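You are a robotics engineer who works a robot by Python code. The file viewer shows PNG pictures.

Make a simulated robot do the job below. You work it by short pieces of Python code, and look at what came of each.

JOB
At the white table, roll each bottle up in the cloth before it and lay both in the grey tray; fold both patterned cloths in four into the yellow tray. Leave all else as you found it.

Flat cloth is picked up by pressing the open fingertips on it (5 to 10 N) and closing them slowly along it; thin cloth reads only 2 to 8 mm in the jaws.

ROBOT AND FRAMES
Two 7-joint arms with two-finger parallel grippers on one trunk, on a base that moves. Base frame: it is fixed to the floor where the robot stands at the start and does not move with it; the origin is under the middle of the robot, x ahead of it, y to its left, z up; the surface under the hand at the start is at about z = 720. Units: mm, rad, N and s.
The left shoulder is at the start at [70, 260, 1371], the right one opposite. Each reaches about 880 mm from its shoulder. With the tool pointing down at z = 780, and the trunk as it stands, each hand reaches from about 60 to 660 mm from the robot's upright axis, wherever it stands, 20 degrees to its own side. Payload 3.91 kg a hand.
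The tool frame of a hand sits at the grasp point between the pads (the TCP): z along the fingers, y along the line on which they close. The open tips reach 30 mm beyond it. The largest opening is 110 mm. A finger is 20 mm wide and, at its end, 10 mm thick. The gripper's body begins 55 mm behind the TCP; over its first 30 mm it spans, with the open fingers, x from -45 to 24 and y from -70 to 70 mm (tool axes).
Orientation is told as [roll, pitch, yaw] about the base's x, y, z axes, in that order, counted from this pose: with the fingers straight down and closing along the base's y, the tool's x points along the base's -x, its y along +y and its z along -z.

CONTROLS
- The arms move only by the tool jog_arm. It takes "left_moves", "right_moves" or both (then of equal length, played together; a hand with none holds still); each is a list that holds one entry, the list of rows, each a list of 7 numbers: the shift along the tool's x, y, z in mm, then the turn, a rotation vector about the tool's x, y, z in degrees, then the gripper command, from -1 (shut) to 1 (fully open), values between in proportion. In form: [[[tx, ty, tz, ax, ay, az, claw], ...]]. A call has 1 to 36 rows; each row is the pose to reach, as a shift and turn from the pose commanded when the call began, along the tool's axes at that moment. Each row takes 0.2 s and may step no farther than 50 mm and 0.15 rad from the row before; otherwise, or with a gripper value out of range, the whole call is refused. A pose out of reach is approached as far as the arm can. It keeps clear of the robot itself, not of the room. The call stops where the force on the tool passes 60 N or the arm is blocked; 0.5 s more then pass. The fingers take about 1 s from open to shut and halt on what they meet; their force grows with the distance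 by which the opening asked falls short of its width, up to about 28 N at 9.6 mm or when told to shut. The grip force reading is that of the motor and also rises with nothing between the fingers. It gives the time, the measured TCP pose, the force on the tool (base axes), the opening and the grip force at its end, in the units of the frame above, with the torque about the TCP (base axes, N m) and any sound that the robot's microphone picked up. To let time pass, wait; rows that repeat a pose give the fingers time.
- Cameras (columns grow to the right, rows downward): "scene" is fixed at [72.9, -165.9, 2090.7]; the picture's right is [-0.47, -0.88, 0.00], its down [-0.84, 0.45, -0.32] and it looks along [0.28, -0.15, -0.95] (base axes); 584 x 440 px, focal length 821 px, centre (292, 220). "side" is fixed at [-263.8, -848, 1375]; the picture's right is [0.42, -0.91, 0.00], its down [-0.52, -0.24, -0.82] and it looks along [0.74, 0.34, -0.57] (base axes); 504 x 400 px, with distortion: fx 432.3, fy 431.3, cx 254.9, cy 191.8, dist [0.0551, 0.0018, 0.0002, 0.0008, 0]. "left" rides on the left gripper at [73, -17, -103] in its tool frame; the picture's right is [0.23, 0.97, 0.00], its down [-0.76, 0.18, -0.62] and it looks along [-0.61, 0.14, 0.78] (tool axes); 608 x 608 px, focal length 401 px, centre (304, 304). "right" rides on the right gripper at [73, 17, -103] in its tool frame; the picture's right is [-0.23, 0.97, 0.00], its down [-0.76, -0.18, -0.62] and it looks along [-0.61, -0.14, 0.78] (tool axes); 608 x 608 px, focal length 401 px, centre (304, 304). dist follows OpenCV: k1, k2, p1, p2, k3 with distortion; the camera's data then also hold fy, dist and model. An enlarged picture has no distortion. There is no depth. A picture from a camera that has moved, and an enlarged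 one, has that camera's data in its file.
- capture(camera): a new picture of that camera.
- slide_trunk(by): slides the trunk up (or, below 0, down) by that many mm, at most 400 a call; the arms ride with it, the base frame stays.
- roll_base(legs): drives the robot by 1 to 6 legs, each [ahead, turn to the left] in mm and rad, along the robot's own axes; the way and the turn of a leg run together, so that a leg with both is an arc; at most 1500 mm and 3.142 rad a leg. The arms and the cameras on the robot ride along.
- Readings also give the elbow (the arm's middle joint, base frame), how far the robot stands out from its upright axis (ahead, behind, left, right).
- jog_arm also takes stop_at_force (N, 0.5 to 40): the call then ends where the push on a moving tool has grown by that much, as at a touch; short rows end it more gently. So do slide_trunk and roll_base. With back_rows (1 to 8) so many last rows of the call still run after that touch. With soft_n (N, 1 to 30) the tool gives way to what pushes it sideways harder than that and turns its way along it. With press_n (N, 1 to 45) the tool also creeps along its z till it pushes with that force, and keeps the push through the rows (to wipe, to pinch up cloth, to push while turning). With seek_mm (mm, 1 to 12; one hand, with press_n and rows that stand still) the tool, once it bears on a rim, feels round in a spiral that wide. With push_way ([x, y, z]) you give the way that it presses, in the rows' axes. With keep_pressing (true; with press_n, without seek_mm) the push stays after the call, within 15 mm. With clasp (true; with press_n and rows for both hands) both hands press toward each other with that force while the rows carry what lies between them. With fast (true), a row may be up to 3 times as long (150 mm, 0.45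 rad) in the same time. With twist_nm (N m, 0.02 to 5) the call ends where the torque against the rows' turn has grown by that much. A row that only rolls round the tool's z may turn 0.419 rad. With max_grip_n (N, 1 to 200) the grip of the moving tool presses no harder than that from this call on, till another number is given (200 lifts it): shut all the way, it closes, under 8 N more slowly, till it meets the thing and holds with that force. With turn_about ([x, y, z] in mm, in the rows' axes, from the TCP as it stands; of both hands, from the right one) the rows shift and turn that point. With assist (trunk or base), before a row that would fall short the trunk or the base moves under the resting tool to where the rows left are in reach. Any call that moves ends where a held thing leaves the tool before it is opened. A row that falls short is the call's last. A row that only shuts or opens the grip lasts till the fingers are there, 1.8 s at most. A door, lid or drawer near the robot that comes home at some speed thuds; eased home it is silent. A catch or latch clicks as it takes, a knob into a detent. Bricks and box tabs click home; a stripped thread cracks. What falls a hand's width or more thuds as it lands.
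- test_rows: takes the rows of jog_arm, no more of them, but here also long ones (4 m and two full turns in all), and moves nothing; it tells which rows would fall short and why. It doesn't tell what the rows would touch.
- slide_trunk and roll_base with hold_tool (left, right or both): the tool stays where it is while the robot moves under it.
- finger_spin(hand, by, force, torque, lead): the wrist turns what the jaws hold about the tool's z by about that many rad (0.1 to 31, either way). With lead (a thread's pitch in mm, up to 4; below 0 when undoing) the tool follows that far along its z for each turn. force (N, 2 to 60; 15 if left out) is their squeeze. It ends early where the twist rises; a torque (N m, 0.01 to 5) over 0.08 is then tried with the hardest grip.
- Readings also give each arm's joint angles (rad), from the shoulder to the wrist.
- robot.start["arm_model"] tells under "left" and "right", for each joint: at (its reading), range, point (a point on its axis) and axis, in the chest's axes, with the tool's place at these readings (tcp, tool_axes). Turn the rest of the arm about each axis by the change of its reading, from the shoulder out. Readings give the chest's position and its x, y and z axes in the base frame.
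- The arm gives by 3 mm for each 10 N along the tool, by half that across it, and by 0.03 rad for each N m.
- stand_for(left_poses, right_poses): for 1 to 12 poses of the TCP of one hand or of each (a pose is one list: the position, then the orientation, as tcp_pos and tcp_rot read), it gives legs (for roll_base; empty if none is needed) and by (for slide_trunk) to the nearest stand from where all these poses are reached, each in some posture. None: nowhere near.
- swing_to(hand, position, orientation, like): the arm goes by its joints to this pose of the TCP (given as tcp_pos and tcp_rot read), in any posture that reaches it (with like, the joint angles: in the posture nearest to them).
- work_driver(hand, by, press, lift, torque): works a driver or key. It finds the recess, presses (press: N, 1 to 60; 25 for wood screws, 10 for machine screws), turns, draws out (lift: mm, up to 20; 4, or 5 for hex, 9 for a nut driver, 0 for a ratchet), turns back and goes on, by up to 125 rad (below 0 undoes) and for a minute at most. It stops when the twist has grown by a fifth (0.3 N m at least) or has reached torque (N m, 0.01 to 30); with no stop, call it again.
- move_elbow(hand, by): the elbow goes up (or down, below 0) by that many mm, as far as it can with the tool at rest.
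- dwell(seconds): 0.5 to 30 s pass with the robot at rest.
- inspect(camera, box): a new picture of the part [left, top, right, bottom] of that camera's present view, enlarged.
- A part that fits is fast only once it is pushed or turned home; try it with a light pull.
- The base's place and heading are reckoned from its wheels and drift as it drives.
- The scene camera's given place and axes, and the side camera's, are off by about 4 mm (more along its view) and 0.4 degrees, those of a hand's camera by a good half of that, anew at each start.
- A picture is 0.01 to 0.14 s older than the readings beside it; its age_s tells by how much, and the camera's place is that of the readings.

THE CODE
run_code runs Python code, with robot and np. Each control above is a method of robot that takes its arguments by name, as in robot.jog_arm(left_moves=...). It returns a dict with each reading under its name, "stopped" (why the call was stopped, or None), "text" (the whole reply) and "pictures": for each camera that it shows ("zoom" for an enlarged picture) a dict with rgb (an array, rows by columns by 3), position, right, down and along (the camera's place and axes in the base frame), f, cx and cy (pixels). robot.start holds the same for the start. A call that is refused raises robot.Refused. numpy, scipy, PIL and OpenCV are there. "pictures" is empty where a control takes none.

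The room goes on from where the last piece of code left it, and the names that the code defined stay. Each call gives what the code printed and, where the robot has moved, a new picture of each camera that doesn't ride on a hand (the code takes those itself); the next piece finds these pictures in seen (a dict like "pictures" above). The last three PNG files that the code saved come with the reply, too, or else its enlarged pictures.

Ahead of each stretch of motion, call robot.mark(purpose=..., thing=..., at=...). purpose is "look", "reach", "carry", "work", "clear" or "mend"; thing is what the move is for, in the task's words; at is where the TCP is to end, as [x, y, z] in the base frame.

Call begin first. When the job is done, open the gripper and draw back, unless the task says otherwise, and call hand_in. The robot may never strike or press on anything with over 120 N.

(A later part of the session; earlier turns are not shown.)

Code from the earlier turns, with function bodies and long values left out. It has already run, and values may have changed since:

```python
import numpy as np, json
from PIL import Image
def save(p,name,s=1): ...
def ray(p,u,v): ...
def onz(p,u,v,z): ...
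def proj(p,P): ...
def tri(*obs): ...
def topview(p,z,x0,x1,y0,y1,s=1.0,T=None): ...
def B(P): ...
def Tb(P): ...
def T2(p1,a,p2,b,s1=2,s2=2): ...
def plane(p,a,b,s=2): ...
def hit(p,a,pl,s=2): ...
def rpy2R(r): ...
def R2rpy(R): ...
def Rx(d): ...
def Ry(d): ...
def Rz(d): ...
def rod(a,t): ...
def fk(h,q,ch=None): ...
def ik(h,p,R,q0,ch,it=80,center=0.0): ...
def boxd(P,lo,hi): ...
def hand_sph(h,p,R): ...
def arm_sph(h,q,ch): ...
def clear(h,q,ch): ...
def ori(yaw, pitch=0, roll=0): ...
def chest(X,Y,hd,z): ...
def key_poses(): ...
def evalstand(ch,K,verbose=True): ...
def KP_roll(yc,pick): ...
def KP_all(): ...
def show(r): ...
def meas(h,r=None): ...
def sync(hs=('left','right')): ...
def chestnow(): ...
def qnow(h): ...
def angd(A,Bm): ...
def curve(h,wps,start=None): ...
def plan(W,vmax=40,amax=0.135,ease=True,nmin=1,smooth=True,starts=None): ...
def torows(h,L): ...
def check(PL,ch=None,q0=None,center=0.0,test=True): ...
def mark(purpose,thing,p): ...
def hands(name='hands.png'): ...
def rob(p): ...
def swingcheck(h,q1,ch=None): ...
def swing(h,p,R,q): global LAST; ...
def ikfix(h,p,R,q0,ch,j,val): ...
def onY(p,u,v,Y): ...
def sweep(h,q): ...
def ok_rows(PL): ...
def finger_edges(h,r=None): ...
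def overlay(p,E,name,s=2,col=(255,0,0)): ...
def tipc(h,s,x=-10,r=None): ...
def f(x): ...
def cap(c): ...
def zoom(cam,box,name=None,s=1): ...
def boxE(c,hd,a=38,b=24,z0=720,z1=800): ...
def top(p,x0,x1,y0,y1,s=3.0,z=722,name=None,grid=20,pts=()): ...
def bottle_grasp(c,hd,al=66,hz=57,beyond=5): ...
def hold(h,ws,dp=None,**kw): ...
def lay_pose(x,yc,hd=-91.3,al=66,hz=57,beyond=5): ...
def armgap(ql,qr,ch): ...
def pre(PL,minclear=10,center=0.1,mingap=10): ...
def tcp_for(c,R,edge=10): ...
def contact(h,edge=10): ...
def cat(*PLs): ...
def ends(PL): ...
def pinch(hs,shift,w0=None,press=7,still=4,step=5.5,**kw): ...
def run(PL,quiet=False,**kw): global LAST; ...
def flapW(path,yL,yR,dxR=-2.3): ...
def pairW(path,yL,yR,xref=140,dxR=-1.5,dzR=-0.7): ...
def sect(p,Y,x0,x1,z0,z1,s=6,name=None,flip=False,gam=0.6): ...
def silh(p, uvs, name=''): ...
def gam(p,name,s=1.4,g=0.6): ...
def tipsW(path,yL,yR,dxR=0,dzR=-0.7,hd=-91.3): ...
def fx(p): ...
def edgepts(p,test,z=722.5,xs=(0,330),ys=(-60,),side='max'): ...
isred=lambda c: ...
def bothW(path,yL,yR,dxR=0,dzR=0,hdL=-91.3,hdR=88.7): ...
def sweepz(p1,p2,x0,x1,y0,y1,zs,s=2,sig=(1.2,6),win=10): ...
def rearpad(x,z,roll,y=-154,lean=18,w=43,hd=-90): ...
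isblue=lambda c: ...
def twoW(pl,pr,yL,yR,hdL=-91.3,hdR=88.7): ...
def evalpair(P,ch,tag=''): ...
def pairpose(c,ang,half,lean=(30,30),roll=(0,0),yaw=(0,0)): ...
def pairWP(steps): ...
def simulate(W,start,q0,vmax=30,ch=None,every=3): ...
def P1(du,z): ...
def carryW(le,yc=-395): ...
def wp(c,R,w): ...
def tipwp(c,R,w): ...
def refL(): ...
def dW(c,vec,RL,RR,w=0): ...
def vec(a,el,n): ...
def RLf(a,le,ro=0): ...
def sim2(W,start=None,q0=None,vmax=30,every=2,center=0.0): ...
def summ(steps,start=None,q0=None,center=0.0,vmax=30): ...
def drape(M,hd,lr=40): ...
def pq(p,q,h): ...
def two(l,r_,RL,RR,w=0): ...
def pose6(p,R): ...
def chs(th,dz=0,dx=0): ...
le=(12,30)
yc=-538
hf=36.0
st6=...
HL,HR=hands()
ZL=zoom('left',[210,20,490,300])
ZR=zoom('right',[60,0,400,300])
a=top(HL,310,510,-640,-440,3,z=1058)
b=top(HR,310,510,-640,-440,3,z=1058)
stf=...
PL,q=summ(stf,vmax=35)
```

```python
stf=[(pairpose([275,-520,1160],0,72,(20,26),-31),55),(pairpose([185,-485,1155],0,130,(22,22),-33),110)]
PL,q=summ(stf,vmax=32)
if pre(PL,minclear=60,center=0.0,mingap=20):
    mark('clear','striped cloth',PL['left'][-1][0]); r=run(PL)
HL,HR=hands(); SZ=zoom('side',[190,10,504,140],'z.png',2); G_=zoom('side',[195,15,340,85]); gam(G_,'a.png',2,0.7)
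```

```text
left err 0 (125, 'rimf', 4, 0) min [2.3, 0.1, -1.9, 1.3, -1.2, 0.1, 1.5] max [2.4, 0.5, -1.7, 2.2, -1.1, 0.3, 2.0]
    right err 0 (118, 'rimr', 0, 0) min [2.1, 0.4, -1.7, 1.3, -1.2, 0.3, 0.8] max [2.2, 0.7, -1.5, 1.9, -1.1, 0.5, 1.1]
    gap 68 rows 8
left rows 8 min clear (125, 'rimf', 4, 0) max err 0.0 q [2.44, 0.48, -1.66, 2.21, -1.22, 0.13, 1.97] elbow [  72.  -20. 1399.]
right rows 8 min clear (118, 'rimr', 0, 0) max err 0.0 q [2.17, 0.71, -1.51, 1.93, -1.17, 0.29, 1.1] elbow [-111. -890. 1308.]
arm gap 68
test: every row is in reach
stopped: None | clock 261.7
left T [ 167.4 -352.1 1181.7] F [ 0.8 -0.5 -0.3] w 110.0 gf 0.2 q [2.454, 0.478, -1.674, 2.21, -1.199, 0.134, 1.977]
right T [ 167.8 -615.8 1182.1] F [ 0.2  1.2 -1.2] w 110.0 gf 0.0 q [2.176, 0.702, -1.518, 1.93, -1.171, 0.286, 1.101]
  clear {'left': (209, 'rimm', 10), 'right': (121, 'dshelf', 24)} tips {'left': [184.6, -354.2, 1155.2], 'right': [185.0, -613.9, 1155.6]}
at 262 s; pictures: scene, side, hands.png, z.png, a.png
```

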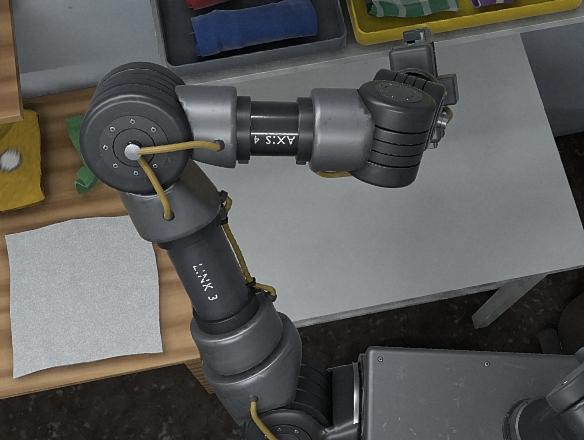

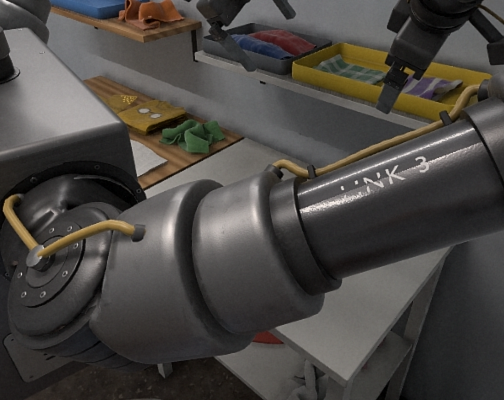

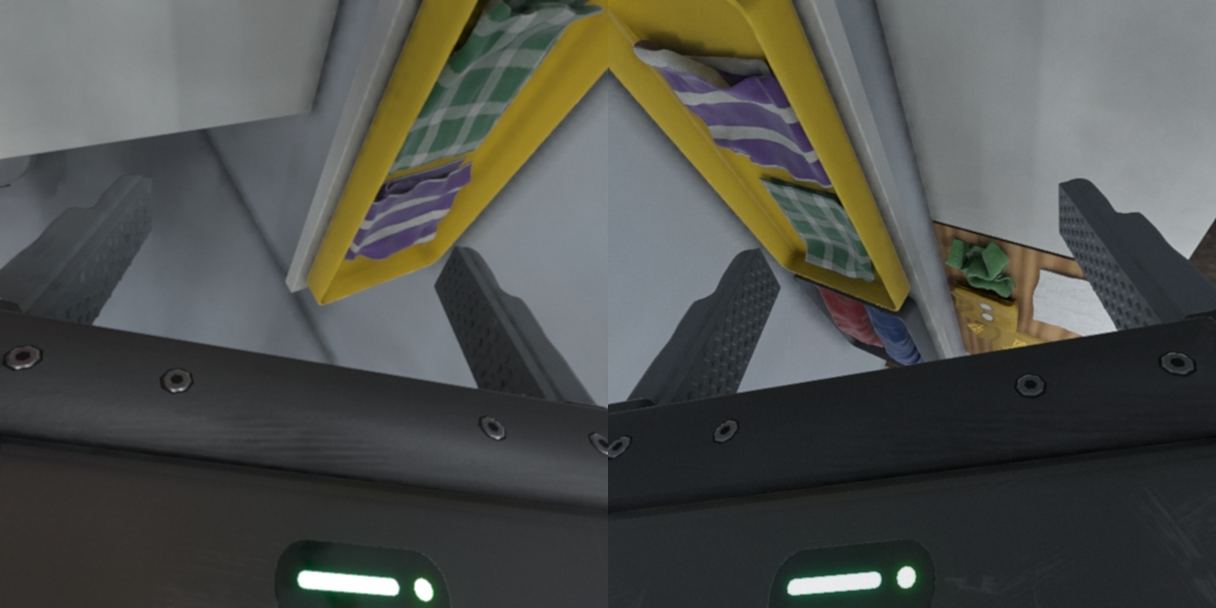

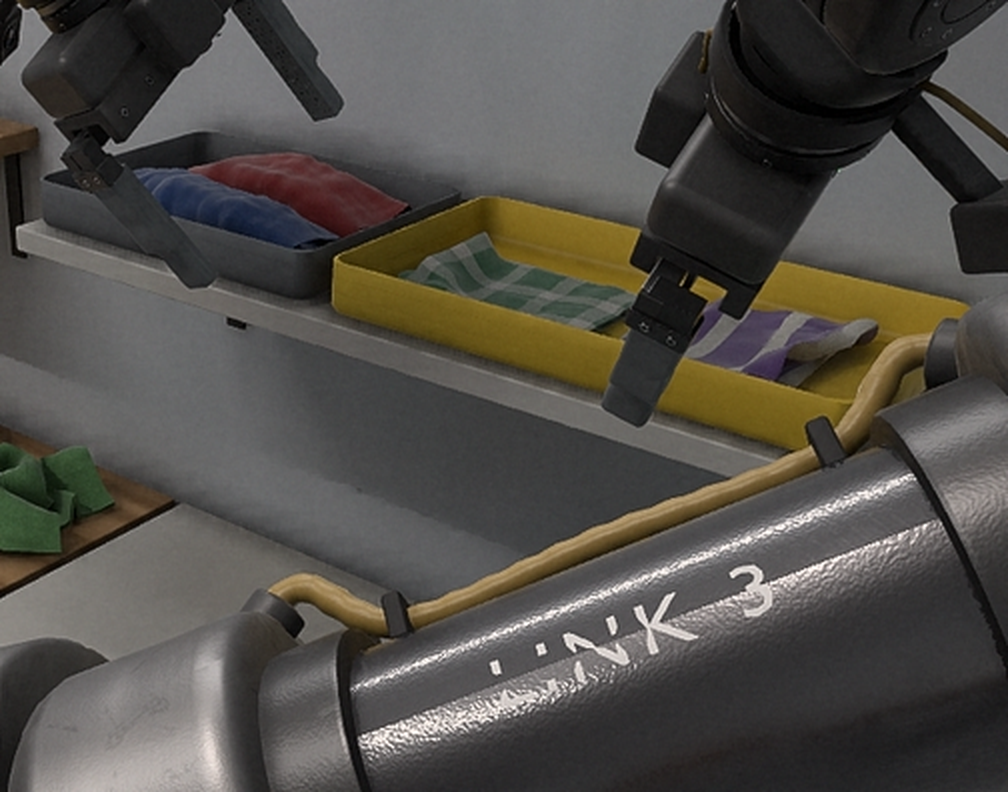

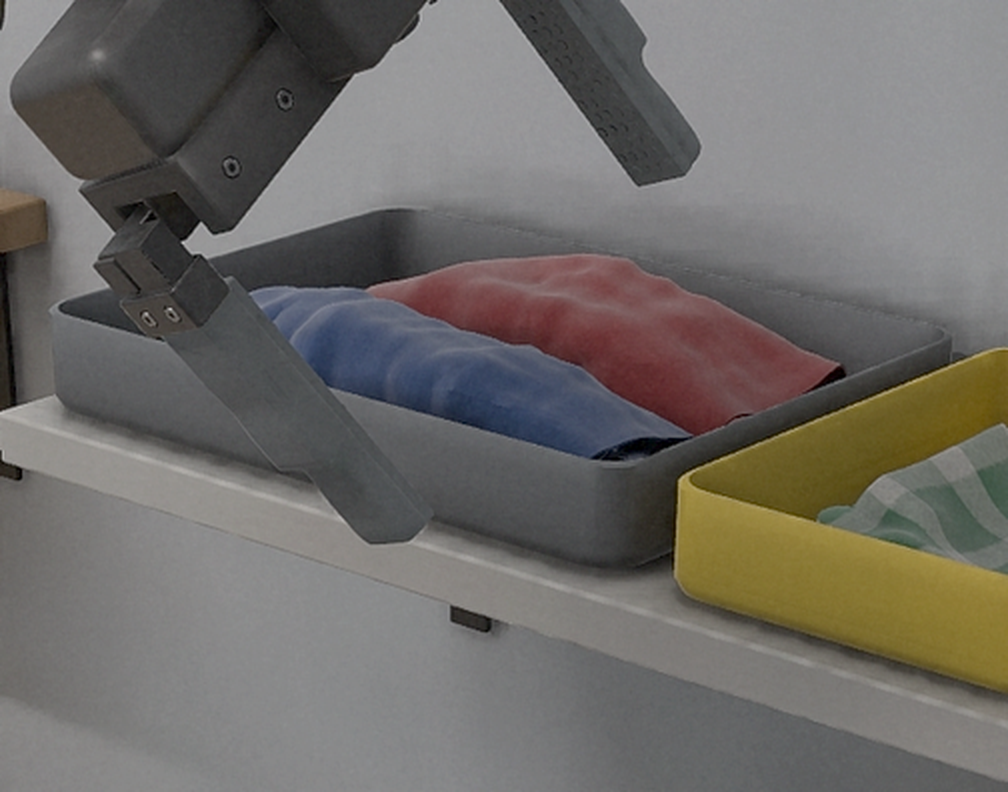

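```python
p0=robot.start['pictures']
Image.fromarray(np.hstack([p0['scene']['rgb'],robot.capture(camera='scene')['pictures']['scene']['rgb']])).save('a.png')
Image.fromarray(np.hstack([p0['side']['rgb'],robot.capture(camera='side')['pictures']['side']['rgb']])).save('b.png')
```

```text
at 262 s; pictures: a.png, b.png
```

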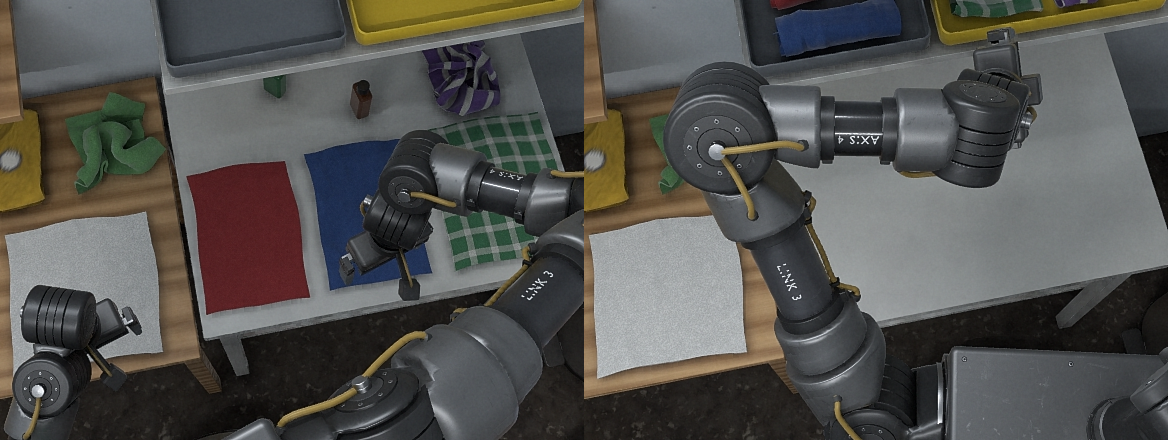

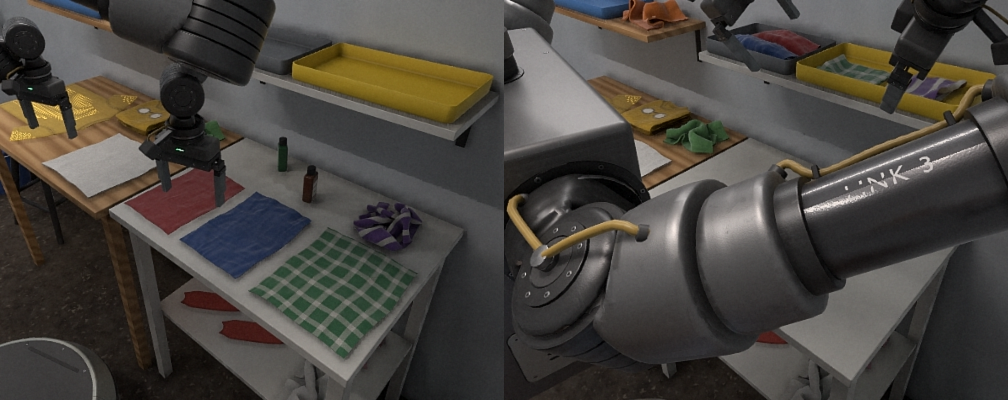

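Request:
hand_in()

```text
Handed in.
```

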